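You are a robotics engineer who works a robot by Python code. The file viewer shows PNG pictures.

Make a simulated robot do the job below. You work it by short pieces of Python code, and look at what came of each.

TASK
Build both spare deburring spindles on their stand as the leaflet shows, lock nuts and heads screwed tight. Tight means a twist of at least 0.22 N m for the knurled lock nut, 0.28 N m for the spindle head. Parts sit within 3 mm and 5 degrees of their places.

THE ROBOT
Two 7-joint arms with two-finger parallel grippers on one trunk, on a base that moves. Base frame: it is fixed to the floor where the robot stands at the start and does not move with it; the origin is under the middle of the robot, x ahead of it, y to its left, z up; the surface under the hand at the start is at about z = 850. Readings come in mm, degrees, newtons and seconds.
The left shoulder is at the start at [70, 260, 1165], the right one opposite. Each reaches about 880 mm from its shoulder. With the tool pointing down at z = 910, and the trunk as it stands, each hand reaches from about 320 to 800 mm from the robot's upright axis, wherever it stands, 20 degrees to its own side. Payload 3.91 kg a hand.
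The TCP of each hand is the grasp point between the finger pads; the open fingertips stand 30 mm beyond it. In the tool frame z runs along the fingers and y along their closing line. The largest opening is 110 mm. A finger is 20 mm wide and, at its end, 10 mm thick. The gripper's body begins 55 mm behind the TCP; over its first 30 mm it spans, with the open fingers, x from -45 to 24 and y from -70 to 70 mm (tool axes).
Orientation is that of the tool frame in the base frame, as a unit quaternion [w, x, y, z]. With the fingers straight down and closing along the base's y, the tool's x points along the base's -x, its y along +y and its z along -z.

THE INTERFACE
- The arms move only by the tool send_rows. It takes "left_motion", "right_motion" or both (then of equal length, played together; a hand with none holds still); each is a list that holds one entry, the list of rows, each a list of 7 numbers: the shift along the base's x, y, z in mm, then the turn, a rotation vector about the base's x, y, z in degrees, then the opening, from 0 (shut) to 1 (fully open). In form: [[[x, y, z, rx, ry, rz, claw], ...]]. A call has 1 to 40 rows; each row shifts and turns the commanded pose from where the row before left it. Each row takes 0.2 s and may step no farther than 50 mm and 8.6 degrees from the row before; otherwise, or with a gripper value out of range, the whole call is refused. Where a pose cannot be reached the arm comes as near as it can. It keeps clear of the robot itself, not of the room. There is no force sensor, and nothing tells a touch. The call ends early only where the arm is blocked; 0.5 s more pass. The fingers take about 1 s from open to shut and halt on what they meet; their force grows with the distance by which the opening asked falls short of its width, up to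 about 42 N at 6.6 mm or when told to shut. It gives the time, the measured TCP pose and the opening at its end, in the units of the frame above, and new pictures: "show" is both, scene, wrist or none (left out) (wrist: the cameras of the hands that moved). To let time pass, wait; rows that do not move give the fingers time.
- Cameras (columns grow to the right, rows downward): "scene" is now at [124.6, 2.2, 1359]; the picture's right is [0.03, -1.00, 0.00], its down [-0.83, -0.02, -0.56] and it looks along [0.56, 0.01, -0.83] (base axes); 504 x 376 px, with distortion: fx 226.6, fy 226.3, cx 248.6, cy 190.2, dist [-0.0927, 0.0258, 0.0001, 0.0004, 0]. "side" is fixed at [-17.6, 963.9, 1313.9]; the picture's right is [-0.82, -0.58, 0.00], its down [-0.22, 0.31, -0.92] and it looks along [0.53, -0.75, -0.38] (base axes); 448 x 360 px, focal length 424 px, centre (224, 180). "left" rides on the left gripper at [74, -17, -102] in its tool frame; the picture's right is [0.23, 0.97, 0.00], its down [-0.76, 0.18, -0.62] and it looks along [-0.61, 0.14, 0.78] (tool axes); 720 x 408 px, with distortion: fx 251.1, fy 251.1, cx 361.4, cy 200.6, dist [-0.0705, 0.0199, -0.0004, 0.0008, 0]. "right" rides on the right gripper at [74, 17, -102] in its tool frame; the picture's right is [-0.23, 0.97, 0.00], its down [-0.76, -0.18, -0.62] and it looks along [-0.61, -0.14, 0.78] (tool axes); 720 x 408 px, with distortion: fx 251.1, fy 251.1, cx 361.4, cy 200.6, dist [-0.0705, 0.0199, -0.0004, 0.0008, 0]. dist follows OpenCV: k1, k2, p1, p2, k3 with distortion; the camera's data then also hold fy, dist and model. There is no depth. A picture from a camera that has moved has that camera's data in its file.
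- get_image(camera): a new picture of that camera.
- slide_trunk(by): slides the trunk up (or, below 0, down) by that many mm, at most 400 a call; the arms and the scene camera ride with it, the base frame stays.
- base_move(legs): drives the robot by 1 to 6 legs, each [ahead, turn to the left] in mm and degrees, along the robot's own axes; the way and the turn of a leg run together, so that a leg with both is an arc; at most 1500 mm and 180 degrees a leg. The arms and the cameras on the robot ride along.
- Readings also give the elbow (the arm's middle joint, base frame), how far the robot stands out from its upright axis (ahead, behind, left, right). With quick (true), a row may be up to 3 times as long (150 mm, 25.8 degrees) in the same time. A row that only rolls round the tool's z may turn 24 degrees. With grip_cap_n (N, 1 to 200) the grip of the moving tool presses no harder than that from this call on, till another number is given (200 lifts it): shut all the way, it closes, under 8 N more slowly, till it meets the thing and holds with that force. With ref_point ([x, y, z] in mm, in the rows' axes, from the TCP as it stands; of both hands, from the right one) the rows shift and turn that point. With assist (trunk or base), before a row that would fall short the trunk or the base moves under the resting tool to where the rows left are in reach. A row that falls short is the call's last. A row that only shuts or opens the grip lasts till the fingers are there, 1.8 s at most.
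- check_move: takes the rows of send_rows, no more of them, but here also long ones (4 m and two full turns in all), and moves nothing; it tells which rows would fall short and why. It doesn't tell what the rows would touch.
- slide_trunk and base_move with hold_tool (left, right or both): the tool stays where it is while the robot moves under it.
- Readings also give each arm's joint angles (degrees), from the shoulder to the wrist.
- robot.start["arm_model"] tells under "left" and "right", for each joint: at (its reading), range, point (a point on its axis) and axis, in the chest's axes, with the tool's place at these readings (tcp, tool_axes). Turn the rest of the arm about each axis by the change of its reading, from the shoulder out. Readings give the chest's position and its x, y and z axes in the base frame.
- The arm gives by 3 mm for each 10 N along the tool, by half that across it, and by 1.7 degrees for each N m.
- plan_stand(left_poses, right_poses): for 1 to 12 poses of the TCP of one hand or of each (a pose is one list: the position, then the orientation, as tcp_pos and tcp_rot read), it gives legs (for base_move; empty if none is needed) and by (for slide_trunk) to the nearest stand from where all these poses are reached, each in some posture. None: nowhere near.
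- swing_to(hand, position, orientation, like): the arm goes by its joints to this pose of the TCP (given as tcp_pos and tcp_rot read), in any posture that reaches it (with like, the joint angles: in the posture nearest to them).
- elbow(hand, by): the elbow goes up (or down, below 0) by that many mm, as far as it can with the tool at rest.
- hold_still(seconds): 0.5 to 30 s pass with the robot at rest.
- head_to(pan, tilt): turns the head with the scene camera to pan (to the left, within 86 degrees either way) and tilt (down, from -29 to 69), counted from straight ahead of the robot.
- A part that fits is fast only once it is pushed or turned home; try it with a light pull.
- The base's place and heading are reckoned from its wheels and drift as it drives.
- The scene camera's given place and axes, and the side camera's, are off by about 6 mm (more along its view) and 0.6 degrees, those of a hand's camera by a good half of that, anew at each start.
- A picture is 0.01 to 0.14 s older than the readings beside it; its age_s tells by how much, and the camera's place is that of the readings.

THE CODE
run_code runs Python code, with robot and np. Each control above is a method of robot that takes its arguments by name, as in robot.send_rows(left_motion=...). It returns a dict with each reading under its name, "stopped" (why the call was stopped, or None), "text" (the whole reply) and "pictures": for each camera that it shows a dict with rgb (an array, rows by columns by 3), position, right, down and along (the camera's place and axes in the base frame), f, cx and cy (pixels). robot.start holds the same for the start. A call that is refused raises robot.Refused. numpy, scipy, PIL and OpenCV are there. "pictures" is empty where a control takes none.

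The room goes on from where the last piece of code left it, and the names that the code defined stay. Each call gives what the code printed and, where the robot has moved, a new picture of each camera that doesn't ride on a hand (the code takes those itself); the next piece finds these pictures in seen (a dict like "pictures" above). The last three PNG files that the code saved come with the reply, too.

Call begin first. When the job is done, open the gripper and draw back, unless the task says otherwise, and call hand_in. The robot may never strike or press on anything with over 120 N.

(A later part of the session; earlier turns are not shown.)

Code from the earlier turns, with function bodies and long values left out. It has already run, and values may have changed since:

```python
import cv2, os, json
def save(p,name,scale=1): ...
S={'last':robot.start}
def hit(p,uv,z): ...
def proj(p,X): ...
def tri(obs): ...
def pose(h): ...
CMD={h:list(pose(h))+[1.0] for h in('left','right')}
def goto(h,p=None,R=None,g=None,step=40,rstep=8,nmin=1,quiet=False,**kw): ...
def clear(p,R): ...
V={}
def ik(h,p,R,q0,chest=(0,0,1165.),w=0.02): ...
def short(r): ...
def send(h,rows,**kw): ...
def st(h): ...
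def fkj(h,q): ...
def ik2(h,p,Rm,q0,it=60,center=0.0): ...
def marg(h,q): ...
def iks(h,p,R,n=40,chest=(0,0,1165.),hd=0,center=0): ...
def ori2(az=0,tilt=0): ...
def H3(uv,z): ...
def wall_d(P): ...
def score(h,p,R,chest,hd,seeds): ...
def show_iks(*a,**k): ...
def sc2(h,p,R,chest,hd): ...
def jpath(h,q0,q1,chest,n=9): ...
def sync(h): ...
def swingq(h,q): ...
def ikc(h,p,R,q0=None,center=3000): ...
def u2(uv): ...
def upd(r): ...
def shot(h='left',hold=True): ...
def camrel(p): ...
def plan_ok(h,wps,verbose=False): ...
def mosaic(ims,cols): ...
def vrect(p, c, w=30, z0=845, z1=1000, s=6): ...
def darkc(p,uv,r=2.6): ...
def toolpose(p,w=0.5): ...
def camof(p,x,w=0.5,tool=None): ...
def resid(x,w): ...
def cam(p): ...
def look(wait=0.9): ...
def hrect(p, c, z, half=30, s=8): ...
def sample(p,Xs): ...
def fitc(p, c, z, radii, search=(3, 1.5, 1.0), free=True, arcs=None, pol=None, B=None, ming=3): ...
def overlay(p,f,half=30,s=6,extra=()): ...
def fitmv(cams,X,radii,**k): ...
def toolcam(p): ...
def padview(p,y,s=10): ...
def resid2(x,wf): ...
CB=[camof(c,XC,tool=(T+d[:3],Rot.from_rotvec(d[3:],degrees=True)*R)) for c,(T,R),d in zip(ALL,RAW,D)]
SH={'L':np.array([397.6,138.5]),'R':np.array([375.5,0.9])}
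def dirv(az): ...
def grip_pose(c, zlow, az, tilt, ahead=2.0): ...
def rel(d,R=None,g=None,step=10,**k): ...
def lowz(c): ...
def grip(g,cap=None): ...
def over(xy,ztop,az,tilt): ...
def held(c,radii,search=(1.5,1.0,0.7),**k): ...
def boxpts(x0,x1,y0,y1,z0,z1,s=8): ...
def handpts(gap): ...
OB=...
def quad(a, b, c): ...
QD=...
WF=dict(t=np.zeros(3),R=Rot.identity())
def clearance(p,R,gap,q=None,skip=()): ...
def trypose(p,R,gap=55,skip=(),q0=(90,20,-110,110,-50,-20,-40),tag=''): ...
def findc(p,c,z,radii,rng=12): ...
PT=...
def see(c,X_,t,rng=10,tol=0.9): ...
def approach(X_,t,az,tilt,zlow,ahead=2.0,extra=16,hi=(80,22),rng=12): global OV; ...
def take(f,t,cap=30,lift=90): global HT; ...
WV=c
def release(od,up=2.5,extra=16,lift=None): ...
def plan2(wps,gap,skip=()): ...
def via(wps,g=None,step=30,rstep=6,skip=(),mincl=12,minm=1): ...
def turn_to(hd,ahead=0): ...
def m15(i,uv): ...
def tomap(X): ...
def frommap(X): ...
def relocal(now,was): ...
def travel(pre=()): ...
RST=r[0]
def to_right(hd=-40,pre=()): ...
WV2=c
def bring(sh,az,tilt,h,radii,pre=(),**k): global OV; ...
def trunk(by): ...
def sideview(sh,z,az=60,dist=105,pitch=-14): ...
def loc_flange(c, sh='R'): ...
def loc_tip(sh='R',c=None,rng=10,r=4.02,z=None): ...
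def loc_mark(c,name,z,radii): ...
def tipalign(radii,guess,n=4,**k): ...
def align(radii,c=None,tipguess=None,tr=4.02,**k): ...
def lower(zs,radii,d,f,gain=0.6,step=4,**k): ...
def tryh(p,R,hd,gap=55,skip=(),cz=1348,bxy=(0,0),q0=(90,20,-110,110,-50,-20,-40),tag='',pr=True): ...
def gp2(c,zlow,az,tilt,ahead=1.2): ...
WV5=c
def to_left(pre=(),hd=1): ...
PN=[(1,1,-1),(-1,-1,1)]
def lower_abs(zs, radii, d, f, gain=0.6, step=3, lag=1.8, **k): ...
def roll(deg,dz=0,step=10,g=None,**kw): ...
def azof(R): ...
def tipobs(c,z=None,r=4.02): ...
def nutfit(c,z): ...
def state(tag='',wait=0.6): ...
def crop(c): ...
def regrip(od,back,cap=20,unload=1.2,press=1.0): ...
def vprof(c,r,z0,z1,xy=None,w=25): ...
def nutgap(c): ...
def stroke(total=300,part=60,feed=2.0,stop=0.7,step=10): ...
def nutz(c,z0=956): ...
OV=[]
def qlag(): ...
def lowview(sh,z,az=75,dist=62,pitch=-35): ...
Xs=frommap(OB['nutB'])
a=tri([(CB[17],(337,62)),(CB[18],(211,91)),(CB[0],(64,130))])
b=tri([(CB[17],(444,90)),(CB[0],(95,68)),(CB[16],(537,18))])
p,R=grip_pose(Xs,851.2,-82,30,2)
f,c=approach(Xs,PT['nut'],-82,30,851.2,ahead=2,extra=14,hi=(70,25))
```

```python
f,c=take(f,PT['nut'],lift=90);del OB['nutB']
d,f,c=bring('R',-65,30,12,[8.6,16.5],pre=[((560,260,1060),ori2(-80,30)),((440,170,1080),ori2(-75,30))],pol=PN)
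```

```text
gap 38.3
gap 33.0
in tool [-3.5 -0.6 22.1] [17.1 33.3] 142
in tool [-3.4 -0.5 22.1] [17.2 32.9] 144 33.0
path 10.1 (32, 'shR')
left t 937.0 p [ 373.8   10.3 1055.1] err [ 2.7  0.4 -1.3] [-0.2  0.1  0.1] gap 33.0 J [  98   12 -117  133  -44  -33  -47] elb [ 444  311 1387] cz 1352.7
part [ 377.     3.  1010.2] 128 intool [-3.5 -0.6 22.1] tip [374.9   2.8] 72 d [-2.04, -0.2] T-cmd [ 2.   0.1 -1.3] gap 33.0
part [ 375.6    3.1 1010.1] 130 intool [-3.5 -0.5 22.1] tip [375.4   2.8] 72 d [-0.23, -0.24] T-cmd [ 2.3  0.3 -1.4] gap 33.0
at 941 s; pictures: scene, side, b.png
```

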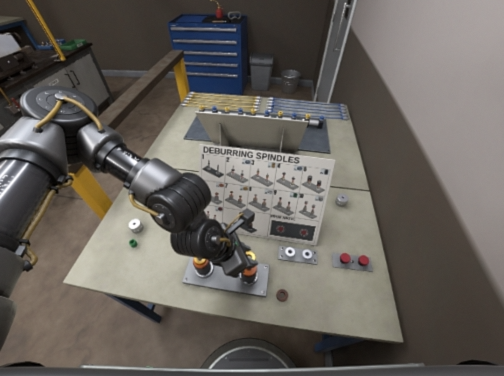

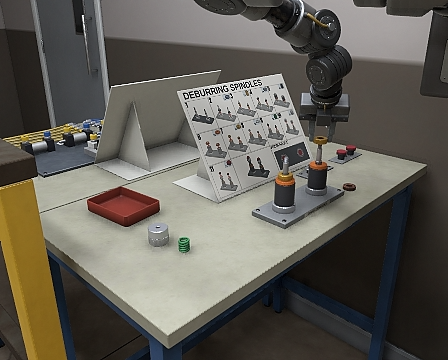

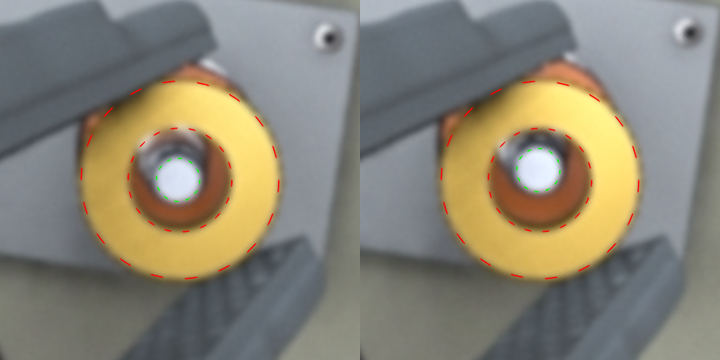

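```python
OV=[];d,f,c=lower([988,968],[8.6,16.5],d,f,pol=PN)
if f['tipok'] and abs(f['c'][2]-968)<2.2: d,f,c=lower_abs([964,961,959,957,955.5,954],[8.6,16.5],d,f,pol=PN,lag=2.2)
save(np.hstack(OV[-4:]),'b.png')
```

```text
part [376.2   2.8 987.8] 128 intool [-3.5 -0.6 22.1] tip [375.3   3.1] 72 d [-0.92, 0.36] T-cmd [ 3.   0.2 -1.6] gap 33.0
part [375.3   2.8 968.3] 123 intool [-3.5 -0.6 22.1] tip [375.1   3. ] 72 d [-0.28, 0.21] T-cmd [ 2.7 -0.  -1.3] gap 33.0
part [374.1   2.4 963.3] 122 intool [-3.5 -0.5 22.1] tip [374.8   2.7] 72 d [0.66, 0.3] T-cmd [ 1.7 -0.5 -2. ] gap 33.0
part [375.5   3.  959.9] 119 intool [-3.5 -0.6 22.1] tip [375.6   3.2] 72 d [0.16, 0.2] T-cmd [ 2.6 -0.1 -2.4] gap 33.0
part [374.8   3.3 957.9] 115 intool [-3.5 -0.6 22.1] tip [374.7   3.3] 72 d [-0.04, -0.05] T-cmd [ 1.8  0.  -2.4] gap 33.0
part [374.9   2.9 958. ] 116 intool [-3.5 -0.6 22.1] tip [374.8   2.9] 72 d [-0.08, -0.04] T-cmd [ 1.9 -0.2 -0.3] gap 33.0
part [374.9   3.  958. ] 114 intool [-3.5 -0.6 22.1] tip [374.9   2.9] 72 d [-0.04, -0.09] T-cmd [ 1.9 -0.2  1.1] gap 33.0
!! lag or slip, asked 955.5
at 953 s; pictures: scene, side, b.png
```

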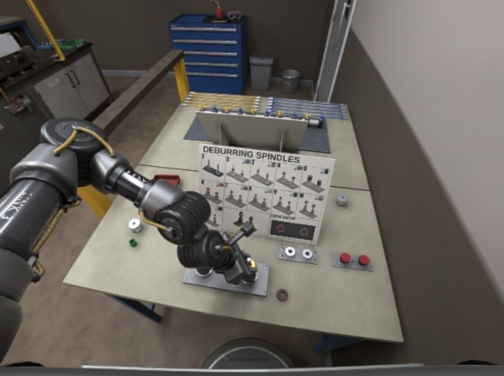

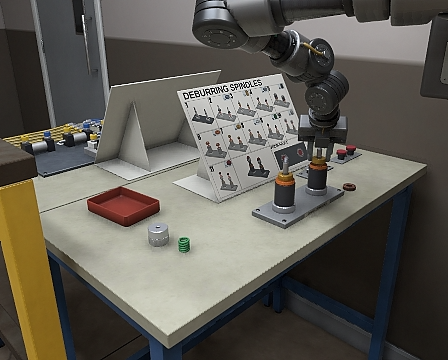

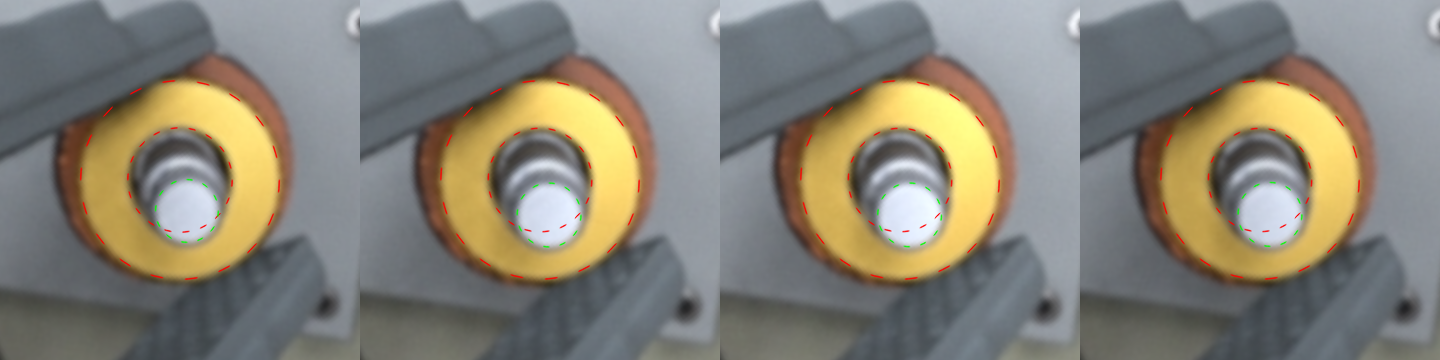

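```python
relocal(f['tip'],SH['R'])
release(34,up=3.0)
xy=frommap(SH['R'])
via([(np.r_[xy,1047],ori2(-60,0))],g=50/110,mincl=5)
goto('left',np.r_[xy,1000],step=10,quiet=True)
def center(fitfn,az_list,yoff=-0.55):
    A=[];b=[]
    for a in az_list:
        da=a-azof(CMD['left'][1]);da=da if abs(da)<=180 else da-np.sign(da)*360
        if abs(da)>0.5: roll(da,step=15)
        c=look();f=fitfn(c);h=c['R'].inv().apply(f['c']-c['T']);print('az',a,'in tool',np.round(h,2).tolist(),f['n'],'J7',c['J'][6],'T-cmd',c['T']-CMD['left'][0])
        A.append(c['R'].apply([0,1,0])[:2]);b.append(h[1]-yoff)
    d=np.linalg.lstsq(np.array(A),np.array(b),rcond=None)[0];print('shift',np.round(d,2).tolist());return d,c
OV=[];d,c=center(lambda c:nutfit(c,958),[-60,30,120])
save(np.hstack(OV[-4:]),'b.png')
```

```text
frame -0.30 deg [0.6 0.  0. ]
gap 49.9
left t 956.7 p [ 371.7   11.1 1052.5] err [ 2.7  0.9 -2.5] [-0.2 -0.1  0.1] gap 49.9 J [  98   11 -116  133  -45  -34  -46] elb [ 442  310 1384] cz 1348.4
path 17.3 (28, 'shR')
left t 958.5 p [ 377.8    3.1 1044.9] err [ 2.9  0.2 -2.1] [-0.3  0.   0.2] gap 49.9 J [ 105   -6 -118  115  -57    2  -32] elb [ 433  196 1439] cz 1351.3
az -60 in tool [-1.5, 1.82, 37.98] 94 J7 -35.1 T-cmd [ 2.8 -0.8 -4. ]
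az 30 in tool [-2.11, -1.58, 39.42] 77 J7 53.2 T-cmd [ 2.2 -0.5 -2.6]
az 120 in tool [1.95, -2.41, 39.14] 81 J7 141.7 T-cmd [ 2.4  0.2 -2.9]
shift [-2.34, -0.17]
at 966 s; pictures: scene, side, b.png
```

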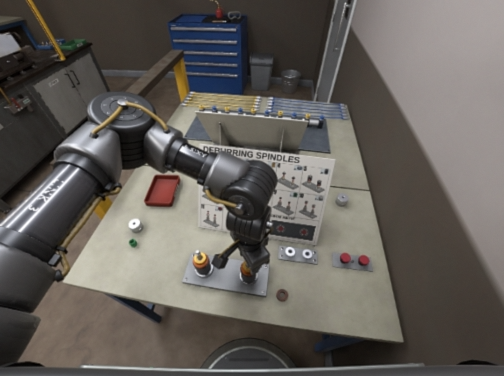

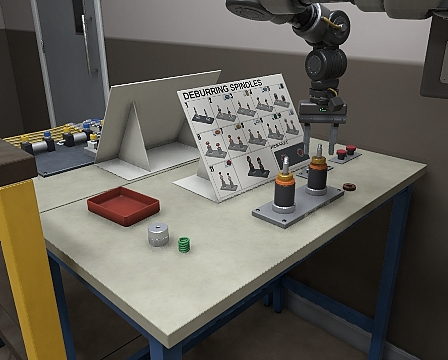

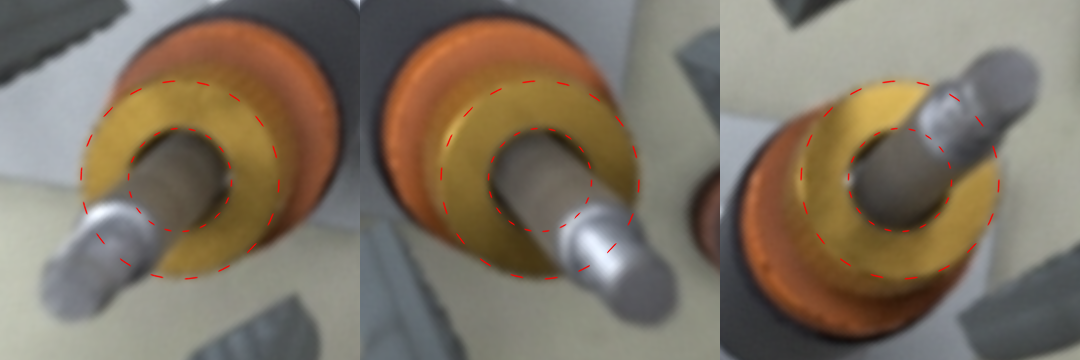

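```python
rel([*d,0],quiet=True);c=look();rel([0,0,977.5-c['T'][2]],step=6,quiet=True)
c0=state('open');OV=[];nutz(c0,958)
grip(38/110);grip(0,20);rel([0,0,-2.4],quiet=True)
CR=[crop(c0)]
for k in range(4):
    c=stroke(300,150,feed=0,stop=0.6)
    if c['lag']>0.6: break
    c0=regrip(34,300,unload=1.55,press=2.4);nutz(c0,956);CR.append(crop(c0))
save(mosaic(CR[::3],5),'a.png')
```

```text
open az 120 J7 141 lag -0.17 tilt [-0.15, 0.11] T [375.6   1.9 978.1] T-cmd [ 3.1 -0.8 -1.8] gap 49.9
   nut top by cover 958.0 (n 33,85) by tip 958.7 (n 29) axis in tool [ 1.2 -0.2 43.9]
gap 37.7
gap 32.3
150 az -30 J7 -6 lag -0.07 tilt [0.39, 0.0] T [374.7   3.  977. ] T-cmd [ 2.2  0.3 -0.5] gap 32.4
300 az -180 J7 -156 lag 0.04 tilt [-0.02, -0.13] T [375.4   3.5 976.3] T-cmd [ 2.8  0.8 -1.3] gap 32.4
gap 46.6
open az 120 J7 140 lag 0.20 tilt [0.04, 0.37] T [376.4   2.6 976. ] T-cmd [ 3.8 -0.1 -3.1] gap 46.6
gap 38.7
gap 32.4
   nut top by cover 956.8 (n 34,79) by tip 956.4 (n 36) axis in tool [ 0.6 -0.6 41.8]
150 az -30 J7 -6 lag -0.08 tilt [0.17, -0.3] T [375.5   2.6 976.3] T-cmd [ 2.9 -0.2 -0.4] gap 32.4
300 az 180 J7 -156 lag -0.09 tilt [-0.38, -0.01] T [374.6   2.9 976.7] T-cmd [2.1 0.2 0. ] gap 32.4
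gap 46.5
open az 120 J7 140 lag -0.11 tilt [-0.11, 0.18] T [375.    2.5 976.4] T-cmd [ 2.5 -0.3 -1.8] gap 46.5
gap 37.8
gap 32.2
   nut top by cover 956.3 (n 24,86) by tip 955.4 (n 40) axis in tool [ 0.4 -0.6 42.2]
150 az -30 J7 -6 lag 0.02 tilt [0.39, 0.01] T [373.8   2.5 975.5] T-cmd [ 1.2 -0.2 -0.3] gap 32.2
300 az -180 J7 -155 lag 0.23 tilt [-0.23, -0.13] T [376.4   3.4 974.4] T-cmd [ 3.9  0.7 -1.4] gap 32.2
gap 46.2
open az 120 J7 140 lag -0.00 tilt [0.0, -0.02] T [375.5   2.3 975.1] T-cmd [ 3.  -0.4 -2.2] gap 46.2
gap 37.5
gap 32.4
   nut top by cover 955.4 (n 28,83) by tip 955.2 (n 41) axis in tool [ 0.5 -0.8 40.9]
150 az -30 J7 -6 lag -0.21 tilt [0.24, 0.01] T [374.    2.8 974.7] T-cmd [ 1.5  0.1 -0.3] gap 32.4
300 az 180 J7 -156 lag -0.17 tilt [-0.2, -0.01] T [375.4   3.2 973.8] T-cmd [ 2.8  0.4 -1.2] gap 32.4
gap 46.3
open az 120 J7 140 lag 0.23 tilt [-0.08, 0.18] T [375.6   2.1 973.8] T-cmd [ 3.1 -0.6 -2.7] gap 46.3
gap 38.5
gap 32.2
   nut top by cover 954.6 (n 31,86) by tip 954.6 (n 43) axis in tool [ 0.6 -0.7 39.6]
at 1037 s; pictures: scene, side, a.png
```

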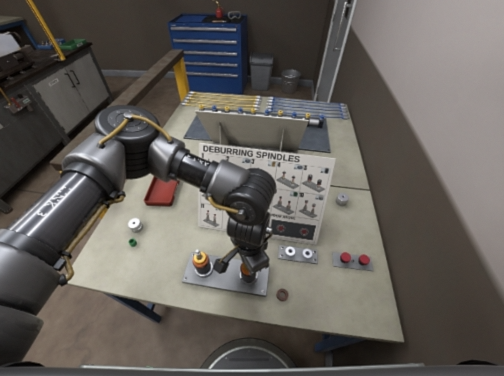

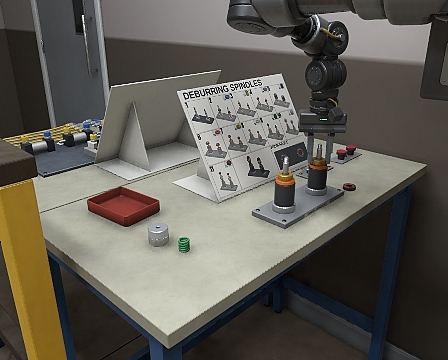

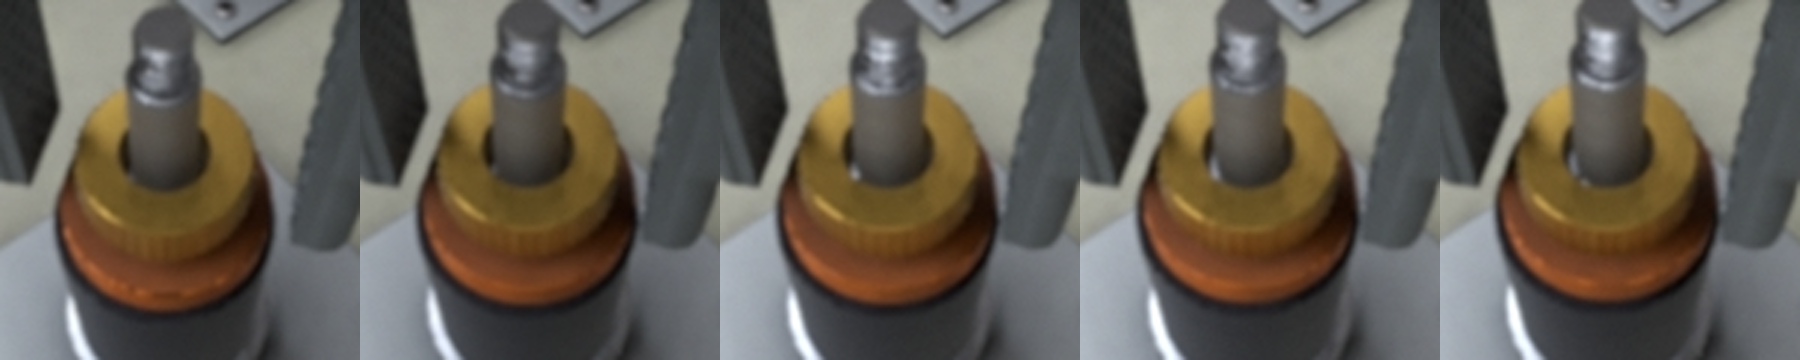

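```python
import inspect
print(pose('left'))
```

```text
(array([374.1,   2.2, 974. ]), Rotation.from_matrix(array([[-0.5,  0.9, -0. ],
                            [ 0.9,  0.5, -0. ],
                            [ 0. , -0. , -1. ]])))
at 1037 s; pictures: none, as the robot has not moved
```

```python
CR.clear();OV.clear()
rel([0,0,1.2],quiet=True)
c=state('start')
c=stroke(300,50,feed=0,stop=0.7)
```

```text
start az 120 J7 140 lag 0.30 tilt [-0.07, 0.17] T [375.4   2.4 974.3] T-cmd [ 2.9 -0.3 -1. ] gap 32.2
50 az 70 J7 91 lag 0.18 tilt [0.1, 0.16] T [375.1   2.8 974.4] T-cmd [ 2.6  0.1 -0.9] gap 32.2
100 az 20 J7 43 lag -0.06 tilt [0.26, -0.02] T [375.2   2.4 974.1] T-cmd [ 2.7 -0.3 -1.2] gap 32.2
150 az -30 J7 -6 lag 0.05 tilt [0.27, -0.21] T [374.9   2.6 974.5] T-cmd [ 2.3 -0.1 -0.8] gap 32.2
200 az -80 J7 -56 lag 0.12 tilt [0.14, -0.4] T [375.2   3.6 974.4] T-cmd [ 2.7  0.9 -0.9] gap 32.2
250 az -130 J7 -105 lag 0.27 tilt [0.03, -0.03] T [374.3   2.6 972.9] T-cmd [ 1.7 -0.1 -2.5] gap 33.4
300 az -179 J7 -155 lag 0.64 tilt [-0.13, 0.0] T [375.2   2.9 973.1] T-cmd [ 2.6  0.2 -2.2] gap 32.5
at 1051 s; pictures: scene, side
```

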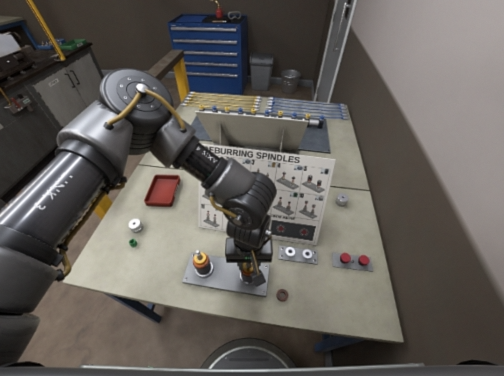

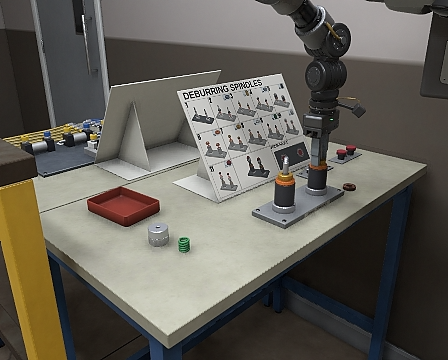

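```python
save(mosaic(CR,3),'cr.png');CR.clear()
print(CMD['left'][0],pose('left')[0])
c0=regrip(34,150,cap=200,unload=1.5,press=0.5)
c=state('gripped');CR.append(crop(c))
for i in range(8):
    roll(-5,step=5);l=qlag();print(5*(i+1),'lag %.2f'%l,'gap',S['last']['left_finger_gap'])
    if l>1.1: break
c=state('end');CR.append(crop(c));save(mosaic(CR,2),'cr2.png')
```

```text
[372.5   2.7 975.3] [375.    2.4 973.2]
gap 46.6
open az -30 J7 -9 lag 0.14 tilt [0.03, -0.15] T [375.7   2.1 973.9] T-cmd [ 3.1 -0.6 -3. ] gap 46.6
gap 37.5
gap 32.2
gripped az -30 J7 -10 lag 0.13 tilt [0.02, -0.13] T [375.9   2.2 973.6] T-cmd [ 3.4 -0.5 -2.7] gap 32.2
5 lag 1.31 gap 32.5
end az -34 J7 -13 lag 1.20 tilt [-0.04, -0.12] T [375.2   2.3 974. ] T-cmd [ 2.7 -0.4 -2.3] gap 32.5
at 1058 s; pictures: scene, side, cr.png, cr2.png
```

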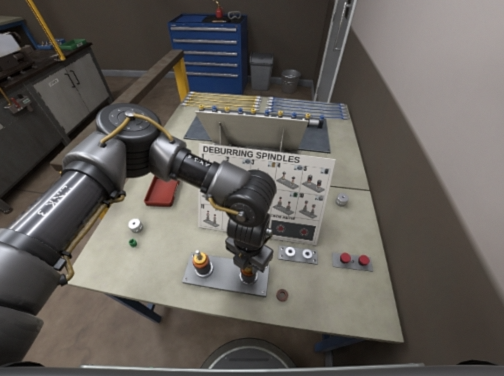

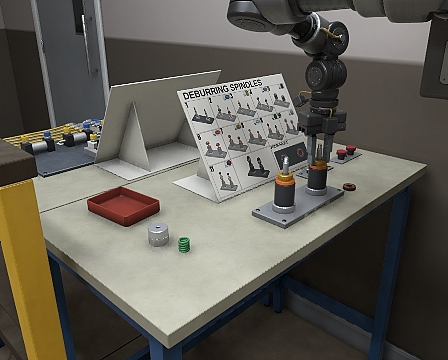

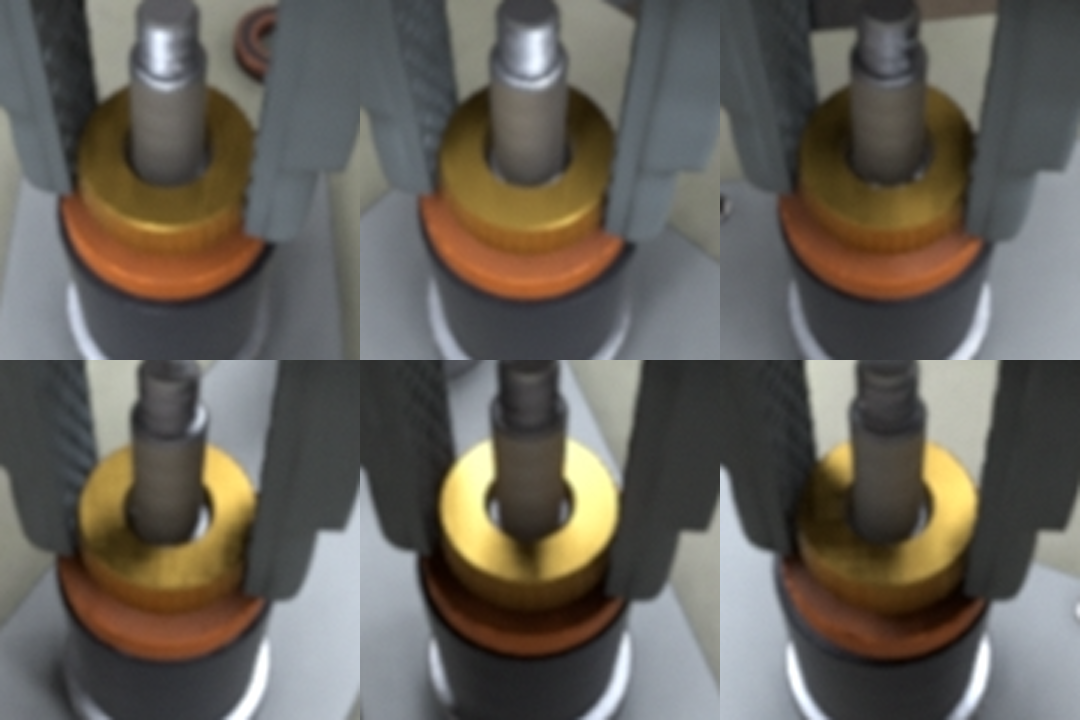

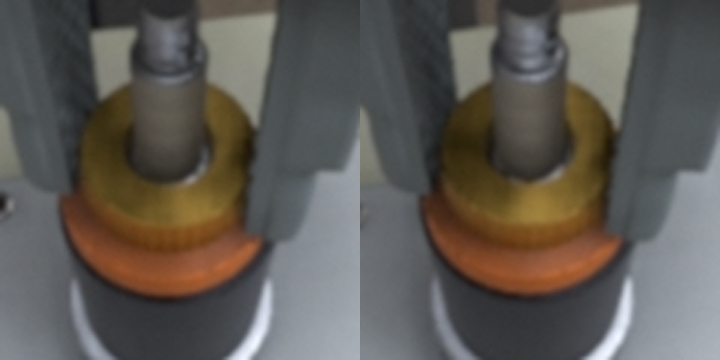

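```python
for i in range(4):
    roll(-4,step=4);l=qlag();print(4*(i+1),'lag %.2f'%l,'gap',S['last']['left_finger_gap'])
    if l>1.8: break
roll(1.0);grip(50/110)
c=look();
try: nutz(c,954)
except Exception as e: print(e)
print(CMD['left'][0],pose('left')[0])
```

```text
4 lag 1.11 gap 32.9
8 lag 0.88 gap 32.9
12 lag 0.70 gap 32.8
16 lag 0.49 gap 32.5
gap 50.5
   nut top by cover 953.5 (n 34,83) by tip 954.1 (n 39) axis in tool [-0.3 -0.2 38.7]
[372.5   2.7 976.3] [375.8   2.8 972.3]
at 1063 s; pictures: scene, side
```

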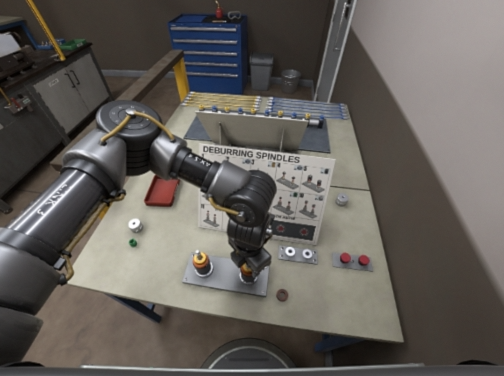

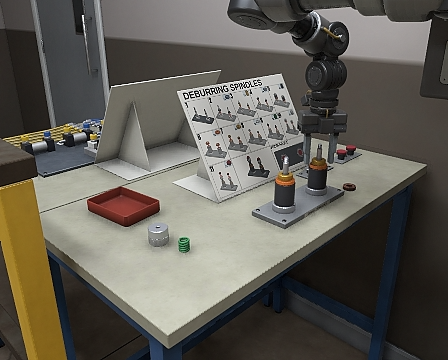

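```python
CMD['left'][0]=pose('left')[0].copy()
rel([0,0,30],step=8,quiet=True);rel([0,0,70],step=20)
print(CMD['left'][0],pose('left')[0],S['last']['robot x, y, heading'])
print(OB);print(PT);print(QD);print(WF)
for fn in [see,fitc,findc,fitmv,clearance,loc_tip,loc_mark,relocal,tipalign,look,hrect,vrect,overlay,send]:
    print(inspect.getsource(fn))
```

```text
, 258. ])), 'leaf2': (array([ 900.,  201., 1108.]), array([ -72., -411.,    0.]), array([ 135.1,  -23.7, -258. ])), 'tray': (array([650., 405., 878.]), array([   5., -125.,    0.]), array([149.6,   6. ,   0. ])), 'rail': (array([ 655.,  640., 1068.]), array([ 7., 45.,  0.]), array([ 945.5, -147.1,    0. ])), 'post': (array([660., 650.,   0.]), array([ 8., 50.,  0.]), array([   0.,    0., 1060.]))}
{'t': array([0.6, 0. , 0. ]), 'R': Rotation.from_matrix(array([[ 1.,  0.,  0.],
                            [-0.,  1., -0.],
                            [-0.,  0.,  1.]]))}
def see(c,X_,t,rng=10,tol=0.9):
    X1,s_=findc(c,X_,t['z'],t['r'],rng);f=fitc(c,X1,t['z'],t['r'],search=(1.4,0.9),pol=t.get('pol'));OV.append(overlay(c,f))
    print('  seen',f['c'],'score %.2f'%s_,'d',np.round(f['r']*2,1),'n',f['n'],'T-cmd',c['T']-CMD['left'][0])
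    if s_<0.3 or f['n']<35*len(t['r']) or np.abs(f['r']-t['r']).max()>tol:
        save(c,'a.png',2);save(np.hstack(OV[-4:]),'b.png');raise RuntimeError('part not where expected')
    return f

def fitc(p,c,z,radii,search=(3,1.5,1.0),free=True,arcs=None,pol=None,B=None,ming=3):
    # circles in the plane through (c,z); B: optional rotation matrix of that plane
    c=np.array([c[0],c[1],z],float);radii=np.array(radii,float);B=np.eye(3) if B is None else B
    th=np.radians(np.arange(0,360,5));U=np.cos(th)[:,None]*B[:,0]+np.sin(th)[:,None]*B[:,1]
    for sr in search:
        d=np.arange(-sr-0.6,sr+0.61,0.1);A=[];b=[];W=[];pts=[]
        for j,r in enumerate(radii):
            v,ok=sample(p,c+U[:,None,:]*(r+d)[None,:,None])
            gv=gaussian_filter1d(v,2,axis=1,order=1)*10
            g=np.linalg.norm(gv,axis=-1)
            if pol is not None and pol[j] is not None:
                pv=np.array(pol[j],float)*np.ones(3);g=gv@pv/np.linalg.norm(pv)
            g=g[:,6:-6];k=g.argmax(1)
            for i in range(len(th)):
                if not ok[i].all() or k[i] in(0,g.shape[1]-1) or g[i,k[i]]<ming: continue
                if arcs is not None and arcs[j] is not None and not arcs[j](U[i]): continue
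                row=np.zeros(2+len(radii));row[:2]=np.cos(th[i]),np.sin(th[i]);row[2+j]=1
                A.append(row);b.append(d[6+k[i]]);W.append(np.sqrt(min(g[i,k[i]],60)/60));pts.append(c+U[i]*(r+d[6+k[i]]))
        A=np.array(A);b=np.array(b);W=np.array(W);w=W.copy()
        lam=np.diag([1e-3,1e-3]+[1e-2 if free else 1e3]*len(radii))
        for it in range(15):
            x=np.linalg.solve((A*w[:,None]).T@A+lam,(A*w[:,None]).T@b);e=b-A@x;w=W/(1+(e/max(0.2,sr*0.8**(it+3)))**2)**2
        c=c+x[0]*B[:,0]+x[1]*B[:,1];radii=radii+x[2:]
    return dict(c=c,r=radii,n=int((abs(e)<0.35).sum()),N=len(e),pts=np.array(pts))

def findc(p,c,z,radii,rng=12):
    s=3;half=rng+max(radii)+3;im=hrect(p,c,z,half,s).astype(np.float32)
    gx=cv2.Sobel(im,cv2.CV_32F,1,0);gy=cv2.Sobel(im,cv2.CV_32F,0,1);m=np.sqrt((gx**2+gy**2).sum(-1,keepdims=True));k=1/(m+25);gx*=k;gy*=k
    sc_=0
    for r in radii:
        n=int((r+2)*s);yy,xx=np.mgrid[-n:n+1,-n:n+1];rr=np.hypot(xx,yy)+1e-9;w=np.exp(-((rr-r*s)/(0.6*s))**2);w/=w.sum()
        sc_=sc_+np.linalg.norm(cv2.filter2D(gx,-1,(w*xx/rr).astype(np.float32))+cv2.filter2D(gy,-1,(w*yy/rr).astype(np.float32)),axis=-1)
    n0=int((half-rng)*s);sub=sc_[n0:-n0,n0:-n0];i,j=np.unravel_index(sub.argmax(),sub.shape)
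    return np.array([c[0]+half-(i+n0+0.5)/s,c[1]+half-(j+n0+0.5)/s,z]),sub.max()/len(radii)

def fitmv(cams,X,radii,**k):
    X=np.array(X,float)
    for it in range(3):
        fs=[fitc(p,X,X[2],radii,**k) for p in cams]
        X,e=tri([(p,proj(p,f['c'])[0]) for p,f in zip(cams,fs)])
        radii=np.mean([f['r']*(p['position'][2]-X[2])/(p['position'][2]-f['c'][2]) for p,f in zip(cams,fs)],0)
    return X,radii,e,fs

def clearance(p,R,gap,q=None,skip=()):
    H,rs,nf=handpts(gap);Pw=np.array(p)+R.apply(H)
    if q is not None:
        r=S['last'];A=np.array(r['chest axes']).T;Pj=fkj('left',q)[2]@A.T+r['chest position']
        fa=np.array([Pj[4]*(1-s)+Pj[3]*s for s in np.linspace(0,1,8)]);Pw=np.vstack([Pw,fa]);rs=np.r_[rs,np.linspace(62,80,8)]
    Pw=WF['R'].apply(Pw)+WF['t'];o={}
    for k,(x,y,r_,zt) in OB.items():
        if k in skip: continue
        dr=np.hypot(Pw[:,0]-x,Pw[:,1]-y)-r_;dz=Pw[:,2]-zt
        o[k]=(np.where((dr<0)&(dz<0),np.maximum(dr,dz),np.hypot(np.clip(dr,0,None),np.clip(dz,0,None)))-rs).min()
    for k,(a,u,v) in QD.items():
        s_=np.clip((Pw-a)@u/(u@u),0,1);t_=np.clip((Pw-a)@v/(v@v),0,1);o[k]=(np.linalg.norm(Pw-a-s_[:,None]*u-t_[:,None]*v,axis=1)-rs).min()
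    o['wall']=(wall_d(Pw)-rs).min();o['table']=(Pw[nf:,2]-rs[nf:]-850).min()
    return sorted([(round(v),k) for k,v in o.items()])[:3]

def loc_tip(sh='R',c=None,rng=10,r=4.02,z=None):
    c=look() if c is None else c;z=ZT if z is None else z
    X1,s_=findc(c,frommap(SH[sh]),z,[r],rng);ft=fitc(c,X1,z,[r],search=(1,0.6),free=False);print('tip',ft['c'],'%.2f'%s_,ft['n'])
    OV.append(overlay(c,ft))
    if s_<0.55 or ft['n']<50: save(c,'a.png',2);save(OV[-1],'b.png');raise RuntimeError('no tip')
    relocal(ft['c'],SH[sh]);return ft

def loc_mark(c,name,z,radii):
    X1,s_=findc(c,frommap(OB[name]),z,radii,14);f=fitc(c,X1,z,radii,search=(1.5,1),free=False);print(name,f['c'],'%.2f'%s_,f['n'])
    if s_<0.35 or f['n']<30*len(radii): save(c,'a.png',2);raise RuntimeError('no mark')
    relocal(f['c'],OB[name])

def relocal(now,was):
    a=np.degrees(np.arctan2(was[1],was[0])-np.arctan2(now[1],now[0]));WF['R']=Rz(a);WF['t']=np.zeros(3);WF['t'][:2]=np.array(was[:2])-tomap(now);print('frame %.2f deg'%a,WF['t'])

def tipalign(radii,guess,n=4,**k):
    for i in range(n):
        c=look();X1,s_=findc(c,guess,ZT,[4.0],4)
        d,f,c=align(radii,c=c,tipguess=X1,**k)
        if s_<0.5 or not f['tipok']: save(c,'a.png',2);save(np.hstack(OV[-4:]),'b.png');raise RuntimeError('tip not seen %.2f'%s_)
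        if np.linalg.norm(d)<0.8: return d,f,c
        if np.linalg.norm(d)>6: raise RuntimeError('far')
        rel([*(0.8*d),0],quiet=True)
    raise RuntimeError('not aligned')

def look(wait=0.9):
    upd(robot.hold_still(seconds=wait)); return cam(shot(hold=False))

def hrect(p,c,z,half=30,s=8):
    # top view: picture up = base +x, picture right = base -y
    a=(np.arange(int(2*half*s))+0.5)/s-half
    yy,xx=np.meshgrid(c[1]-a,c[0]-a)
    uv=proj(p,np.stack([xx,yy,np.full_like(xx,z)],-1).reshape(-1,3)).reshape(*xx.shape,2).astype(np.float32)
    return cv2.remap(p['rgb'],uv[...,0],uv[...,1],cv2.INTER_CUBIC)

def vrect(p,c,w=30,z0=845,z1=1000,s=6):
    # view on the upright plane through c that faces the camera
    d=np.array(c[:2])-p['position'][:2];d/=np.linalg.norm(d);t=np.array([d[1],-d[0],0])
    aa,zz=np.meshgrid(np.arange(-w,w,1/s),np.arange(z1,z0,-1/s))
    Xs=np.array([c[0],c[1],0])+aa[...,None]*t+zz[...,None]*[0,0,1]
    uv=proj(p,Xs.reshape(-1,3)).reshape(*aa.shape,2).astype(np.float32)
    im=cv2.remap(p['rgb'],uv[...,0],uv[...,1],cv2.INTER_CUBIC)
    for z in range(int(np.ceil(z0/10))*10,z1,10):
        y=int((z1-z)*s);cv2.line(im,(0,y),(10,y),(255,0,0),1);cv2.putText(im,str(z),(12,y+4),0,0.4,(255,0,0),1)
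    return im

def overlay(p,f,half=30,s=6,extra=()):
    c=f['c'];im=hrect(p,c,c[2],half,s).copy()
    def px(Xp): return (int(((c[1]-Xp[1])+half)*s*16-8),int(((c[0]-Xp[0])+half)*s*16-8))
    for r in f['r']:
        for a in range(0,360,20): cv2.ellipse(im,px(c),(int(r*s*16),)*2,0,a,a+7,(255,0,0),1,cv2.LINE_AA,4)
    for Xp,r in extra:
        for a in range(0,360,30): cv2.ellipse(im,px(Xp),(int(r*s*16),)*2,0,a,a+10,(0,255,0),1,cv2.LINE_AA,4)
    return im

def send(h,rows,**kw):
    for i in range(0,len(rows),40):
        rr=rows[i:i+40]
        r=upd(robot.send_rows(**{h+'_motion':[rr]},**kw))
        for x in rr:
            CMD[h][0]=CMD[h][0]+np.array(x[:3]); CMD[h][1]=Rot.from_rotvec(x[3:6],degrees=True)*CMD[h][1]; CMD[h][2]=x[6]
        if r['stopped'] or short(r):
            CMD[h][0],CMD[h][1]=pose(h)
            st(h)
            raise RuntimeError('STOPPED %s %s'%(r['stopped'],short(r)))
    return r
at 1065 s; pictures: scene, side
```

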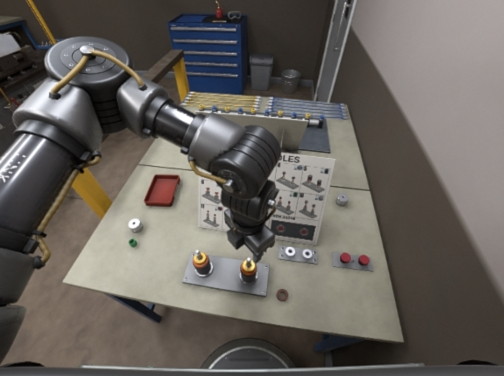

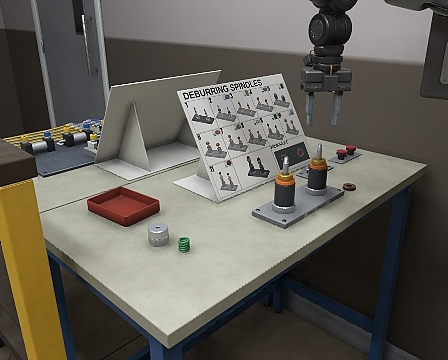

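```python
print(CMD['left'][0],pose('left')[0],S['last']['robot x, y, heading'],azof(CMD['left'][1]))
for k,v in OB.items(): print(k,v)
for k,v in PT.items(): print(k,v)
for k,v in QD.items(): print(k,v)
print(SH,RST)
for n in ['WV','WV2','WV5']:
    v=globals()[n];print(n,type(v),(v['position'] if isinstance(v,dict) else [x['position'] for x in v]))
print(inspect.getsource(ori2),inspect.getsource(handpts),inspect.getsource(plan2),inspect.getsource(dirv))
```

```text
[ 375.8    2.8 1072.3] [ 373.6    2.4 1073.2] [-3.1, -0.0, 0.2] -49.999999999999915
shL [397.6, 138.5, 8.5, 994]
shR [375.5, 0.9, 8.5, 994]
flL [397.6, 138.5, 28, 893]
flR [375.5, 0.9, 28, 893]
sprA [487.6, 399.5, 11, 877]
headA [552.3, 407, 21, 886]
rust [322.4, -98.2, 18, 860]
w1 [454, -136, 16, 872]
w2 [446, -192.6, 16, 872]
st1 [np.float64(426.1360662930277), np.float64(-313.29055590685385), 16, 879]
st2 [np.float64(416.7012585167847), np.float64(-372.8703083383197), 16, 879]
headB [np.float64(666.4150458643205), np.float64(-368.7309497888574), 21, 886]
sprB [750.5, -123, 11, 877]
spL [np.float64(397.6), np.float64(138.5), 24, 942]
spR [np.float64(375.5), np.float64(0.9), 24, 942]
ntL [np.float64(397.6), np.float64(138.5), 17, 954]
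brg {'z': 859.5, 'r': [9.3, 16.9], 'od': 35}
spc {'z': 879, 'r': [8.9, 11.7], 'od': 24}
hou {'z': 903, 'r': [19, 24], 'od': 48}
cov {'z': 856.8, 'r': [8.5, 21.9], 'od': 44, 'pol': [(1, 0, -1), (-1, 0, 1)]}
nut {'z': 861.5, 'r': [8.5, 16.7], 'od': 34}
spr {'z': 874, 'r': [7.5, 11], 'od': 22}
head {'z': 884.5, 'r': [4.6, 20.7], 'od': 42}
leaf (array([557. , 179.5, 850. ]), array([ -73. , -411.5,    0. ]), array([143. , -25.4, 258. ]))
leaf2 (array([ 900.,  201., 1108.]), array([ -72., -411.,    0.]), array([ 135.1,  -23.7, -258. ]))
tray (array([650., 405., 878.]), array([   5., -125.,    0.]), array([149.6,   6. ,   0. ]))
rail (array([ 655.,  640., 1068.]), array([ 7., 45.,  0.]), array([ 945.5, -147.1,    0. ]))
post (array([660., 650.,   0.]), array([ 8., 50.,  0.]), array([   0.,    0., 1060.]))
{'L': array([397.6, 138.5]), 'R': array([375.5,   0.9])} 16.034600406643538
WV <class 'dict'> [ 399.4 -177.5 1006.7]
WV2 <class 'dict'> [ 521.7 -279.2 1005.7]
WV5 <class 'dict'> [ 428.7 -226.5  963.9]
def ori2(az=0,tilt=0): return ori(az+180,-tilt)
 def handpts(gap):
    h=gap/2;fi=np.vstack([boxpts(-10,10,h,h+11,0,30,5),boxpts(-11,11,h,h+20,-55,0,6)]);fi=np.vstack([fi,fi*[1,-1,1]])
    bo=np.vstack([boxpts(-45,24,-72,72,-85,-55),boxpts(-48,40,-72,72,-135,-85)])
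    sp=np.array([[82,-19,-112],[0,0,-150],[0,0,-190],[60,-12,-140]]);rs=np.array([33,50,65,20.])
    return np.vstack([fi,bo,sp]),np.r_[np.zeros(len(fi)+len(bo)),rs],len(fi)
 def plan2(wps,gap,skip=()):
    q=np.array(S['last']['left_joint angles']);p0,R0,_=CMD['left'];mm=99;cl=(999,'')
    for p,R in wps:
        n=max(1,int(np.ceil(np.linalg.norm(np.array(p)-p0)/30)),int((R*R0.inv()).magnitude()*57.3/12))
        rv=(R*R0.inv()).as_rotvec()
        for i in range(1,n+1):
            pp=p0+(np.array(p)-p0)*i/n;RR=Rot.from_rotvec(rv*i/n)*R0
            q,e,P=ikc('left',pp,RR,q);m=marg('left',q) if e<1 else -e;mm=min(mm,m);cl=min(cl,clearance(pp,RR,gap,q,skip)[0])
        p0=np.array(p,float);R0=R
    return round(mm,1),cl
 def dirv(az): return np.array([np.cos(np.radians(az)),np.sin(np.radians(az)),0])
at 1065 s; pictures: none, as the robot has not moved
```

```python
OB['ntR']=[*SH['R'],17,954]
ims=[]
for n in ['WV','WV2','WV5']:
    v=globals()[n]
    ims.append(np.hstack([hrect(v,[450,-140],866,30,6),hrect(v,[442,-196],866,30,6),cv2.resize(vrect(v,[450,-140],30,835,895,6),(360,360))]))
save(np.vstack(ims),'a.png');save(WV5,'b.png',2)
```

```text
at 1065 s; pictures: a.png, b.png
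```

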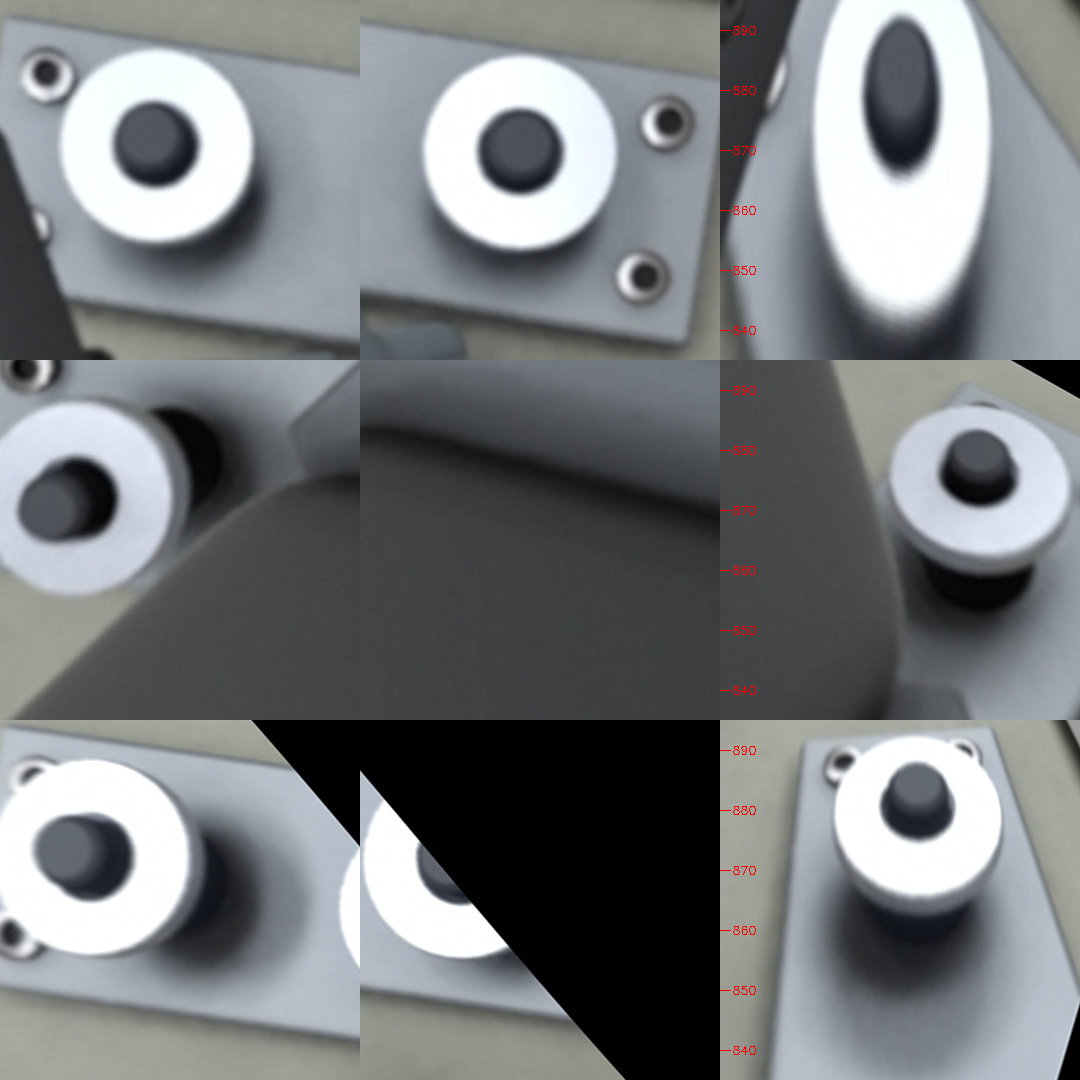

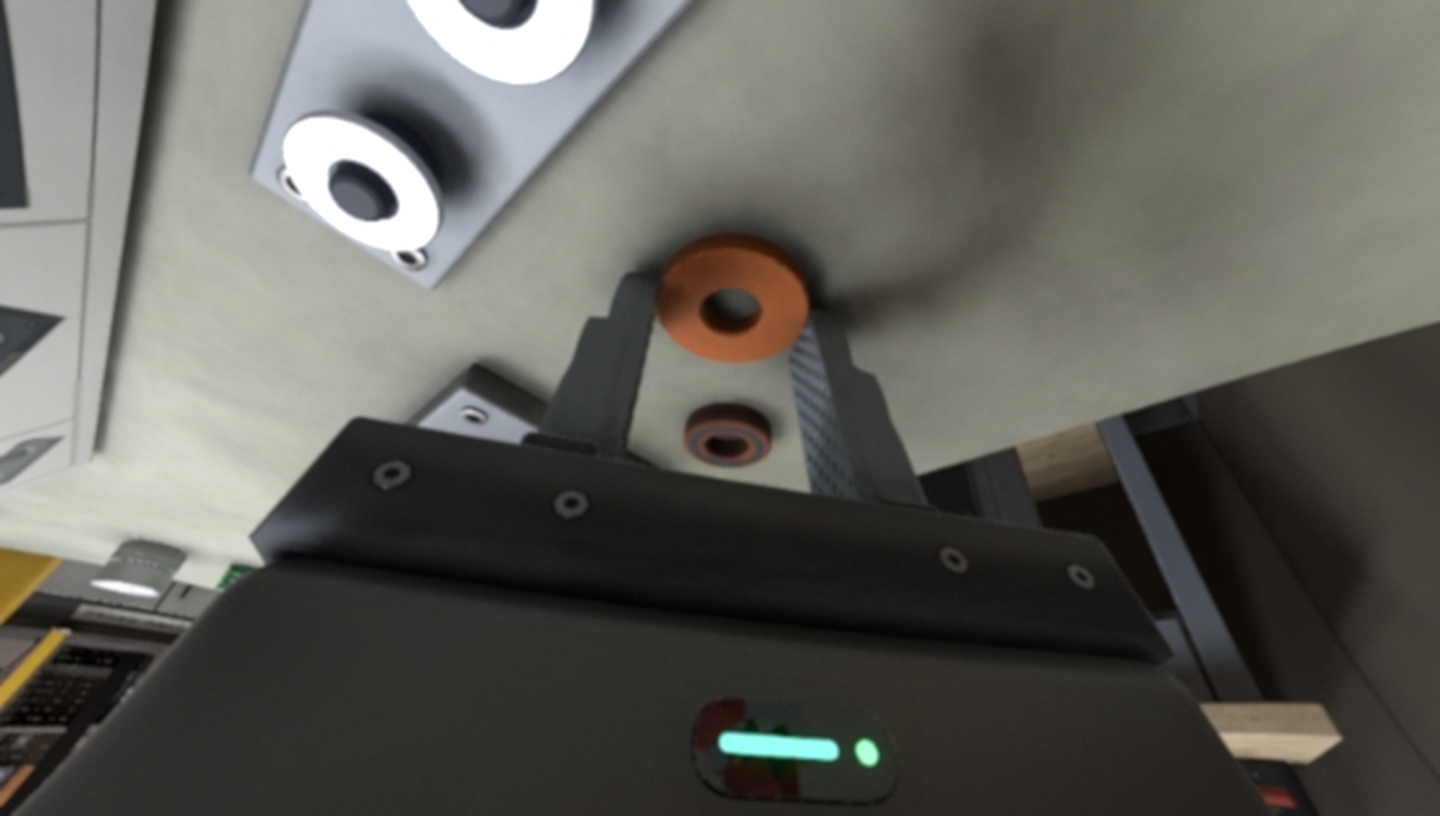

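```python
cams=[WV,WV2,WV5]
cs=[]
for v in cams:
    X1,s_=findc(v,[450,-130],866,[16.2],14);f=fitc(v,X1,866,[16.2],search=(1.5,1),pol=[-1]);print(f['c'],f['r'],f['n']);cs.append(f)
Xw,e=tri([(v,proj(v,f['c'])[0]) for v,f in zip(cams,cs)]);print(Xw,e)
Xw,rw,e,fs=fitmv(cams,Xw,[6.6,15],search=(1.2,0.8),pol=[1,-1]);print(Xw,rw,e,[(f['r'],f['n']) for f in fs])
save(np.vstack([np.hstack([overlay(v,f) for v,f in zip(cams,fs)]),np.hstack([cv2.resize(vrect(v,Xw,30,835,895,6),(360,360)) for v in cams])]),'a.png')
```

```text
[ 455.7 -136.1  866. ] [16.] 72
[ 456.9 -122.7  866. ] [16.] 72
[ 457.1 -125.1  866. ] [16.4] 70
[ 456.5 -133.4  872. ] [10.478733335195939, 10.897495493037162, 5.555002818410519]
[ 455.7 -132.3  872.3] [ 6.3 15.2] [2.288895948786017, 2.068160214171844, 1.9627385892046292] [(array([ 5.6, 14.9]), 17), (array([ 6.4, 15.2]), 28), (array([ 6.8, 15.3]), 123)]
at 1065 s; pictures: a.png
```

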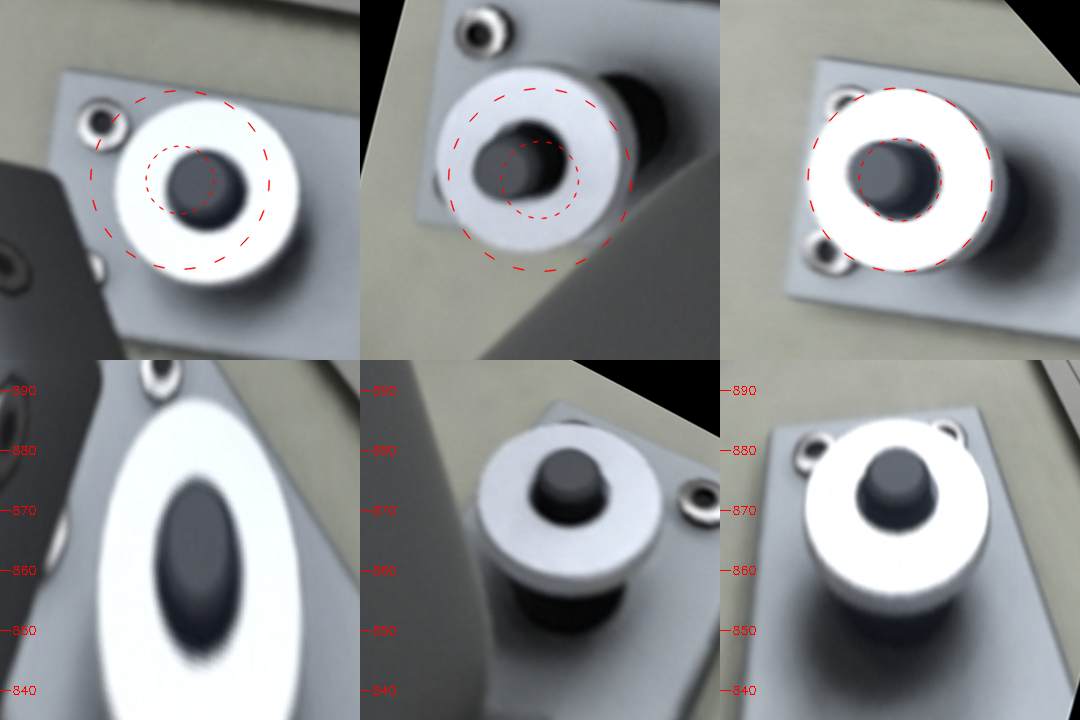

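```python
print(S['last']['chest position'],np.round(S['last']['left_joint angles']))
for w in ['w1','w2']:
    xy=frommap(OB[w])
    for az in(-50,-60,-70,-80,-90):
        p,R=grip_pose(xy,865,az,30,2.0)
        trypose(p,R,46,skip=(w,),tag='%s %d'%(w,az));trypose(p+[0,0,100],R,46,skip=(w,),tag='     up')
```

```text
[-0.3, -0.5, 1350.0] [ 102.   -3. -107.  116.  -69.    4.  -22.]
w1 -50 [ 449. -127.  896.] marg 20 [  63   -3 -100   86  -47  -41  -70] [(9, 'w2'), (18, 'shR'), (23, 'leaf')]
     up [ 449. -127.  996.] marg 17 [  82   -6 -105   98  -56  -33  -45] [(72, 'leaf'), (75, 'shR'), (93, 'ntR')]
w1 -60 [ 450. -126.  896.] marg 22 [  64   -1 -101   86  -44  -35  -81] [(14, 'w2'), (16, 'shR'), (21, 'leaf')]
     up [ 450. -126.  996.] marg 20 [  80   -3 -103   97  -52  -29  -60] [(70, 'leaf'), (77, 'shR'), (94, 'ntR')]
w1 -70 [ 451. -126.  896.] marg 23 [  65    0 -102   84  -43  -27  -91] [(18, 'shR'), (20, 'leaf'), (20, 'w2')]
     up [ 451. -126.  996.] marg 22 [  80   -1 -102   96  -50  -23  -73] [(69, 'leaf'), (75, 'shR'), (92, 'ntR')]
w1 -80 [ 453. -125.  896.] marg 23 [  67    0 -103   82  -42  -19 -100] [(20, 'leaf'), (22, 'shR'), (24, 'w2')]
     up [ 453. -125.  996.] marg 23 [  80    0 -103   94  -47  -15  -84] [(69, 'leaf'), (70, 'shR'), (88, 'ntR')]
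w1 -90 [ 454. -125.  896.] marg 22 [  68   -1 -105   78  -42  -10 -109] [(12, 'shR'), (19, 'leaf'), (20, 'ntR')]
     up [ 454. -125.  996.] marg 23 [  81    0 -104   90  -46   -8  -95] [(60, 'shR'), (68, 'leaf'), (81, 'ntR')]
w2 -50 [ 441. -184.  896.] marg 12 [  62  -11 -101   77  -47  -40  -69] [(15, 'w1'), (22, 'leaf'), (60, 'shR')]
     up [ 441. -184.  996.] marg 9 [  82  -14 -105   89  -56  -31  -44] [(71, 'leaf'), (95, 'w1'), (106, 'shR')]
w2 -60 [ 442. -183.  896.] marg 13 [  63  -10 -101   77  -45  -34  -80] [(20, 'leaf'), (20, 'w1'), (53, 'shR')]
     up [ 442. -183.  996.] marg 12 [  80  -11 -103   89  -53  -27  -58] [(69, 'leaf'), (97, 'w1'), (114, 'shR')]
w2 -70 [ 444. -182.  896.] marg 14 [  65   -9 -102   75  -43  -26  -90] [(19, 'leaf'), (25, 'w1'), (50, 'shR')]
     up [ 444. -182.  996.] marg 14 [  80   -9 -103   88  -50  -21  -71] [(68, 'leaf'), (99, 'w1'), (117, 'shR')]
w2 -80 [ 445. -182.  896.] marg 14 [  66   -9 -104   73  -42  -18  -99] [(18, 'leaf'), (28, 'w1'), (53, 'shR')]
     up [ 445. -182.  996.] marg 15 [  80   -8 -103   85  -48  -14  -83] [(68, 'leaf'), (100, 'w1'), (114, 'shR')]
w2 -90 [ 446. -182.  896.] marg 13 [  68  -10 -106   69  -42   -9 -107] [(17, 'leaf'), (32, 'w1'), (60, 'shR')]
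     up [ 446. -182.  996.] marg 15 [  81   -8 -104   82  -46   -6  -93] [(66, 'leaf'), (102, 'w1'), (106, 'shR')]
at 1065 s; pictures: none, as the robot has not moved
```

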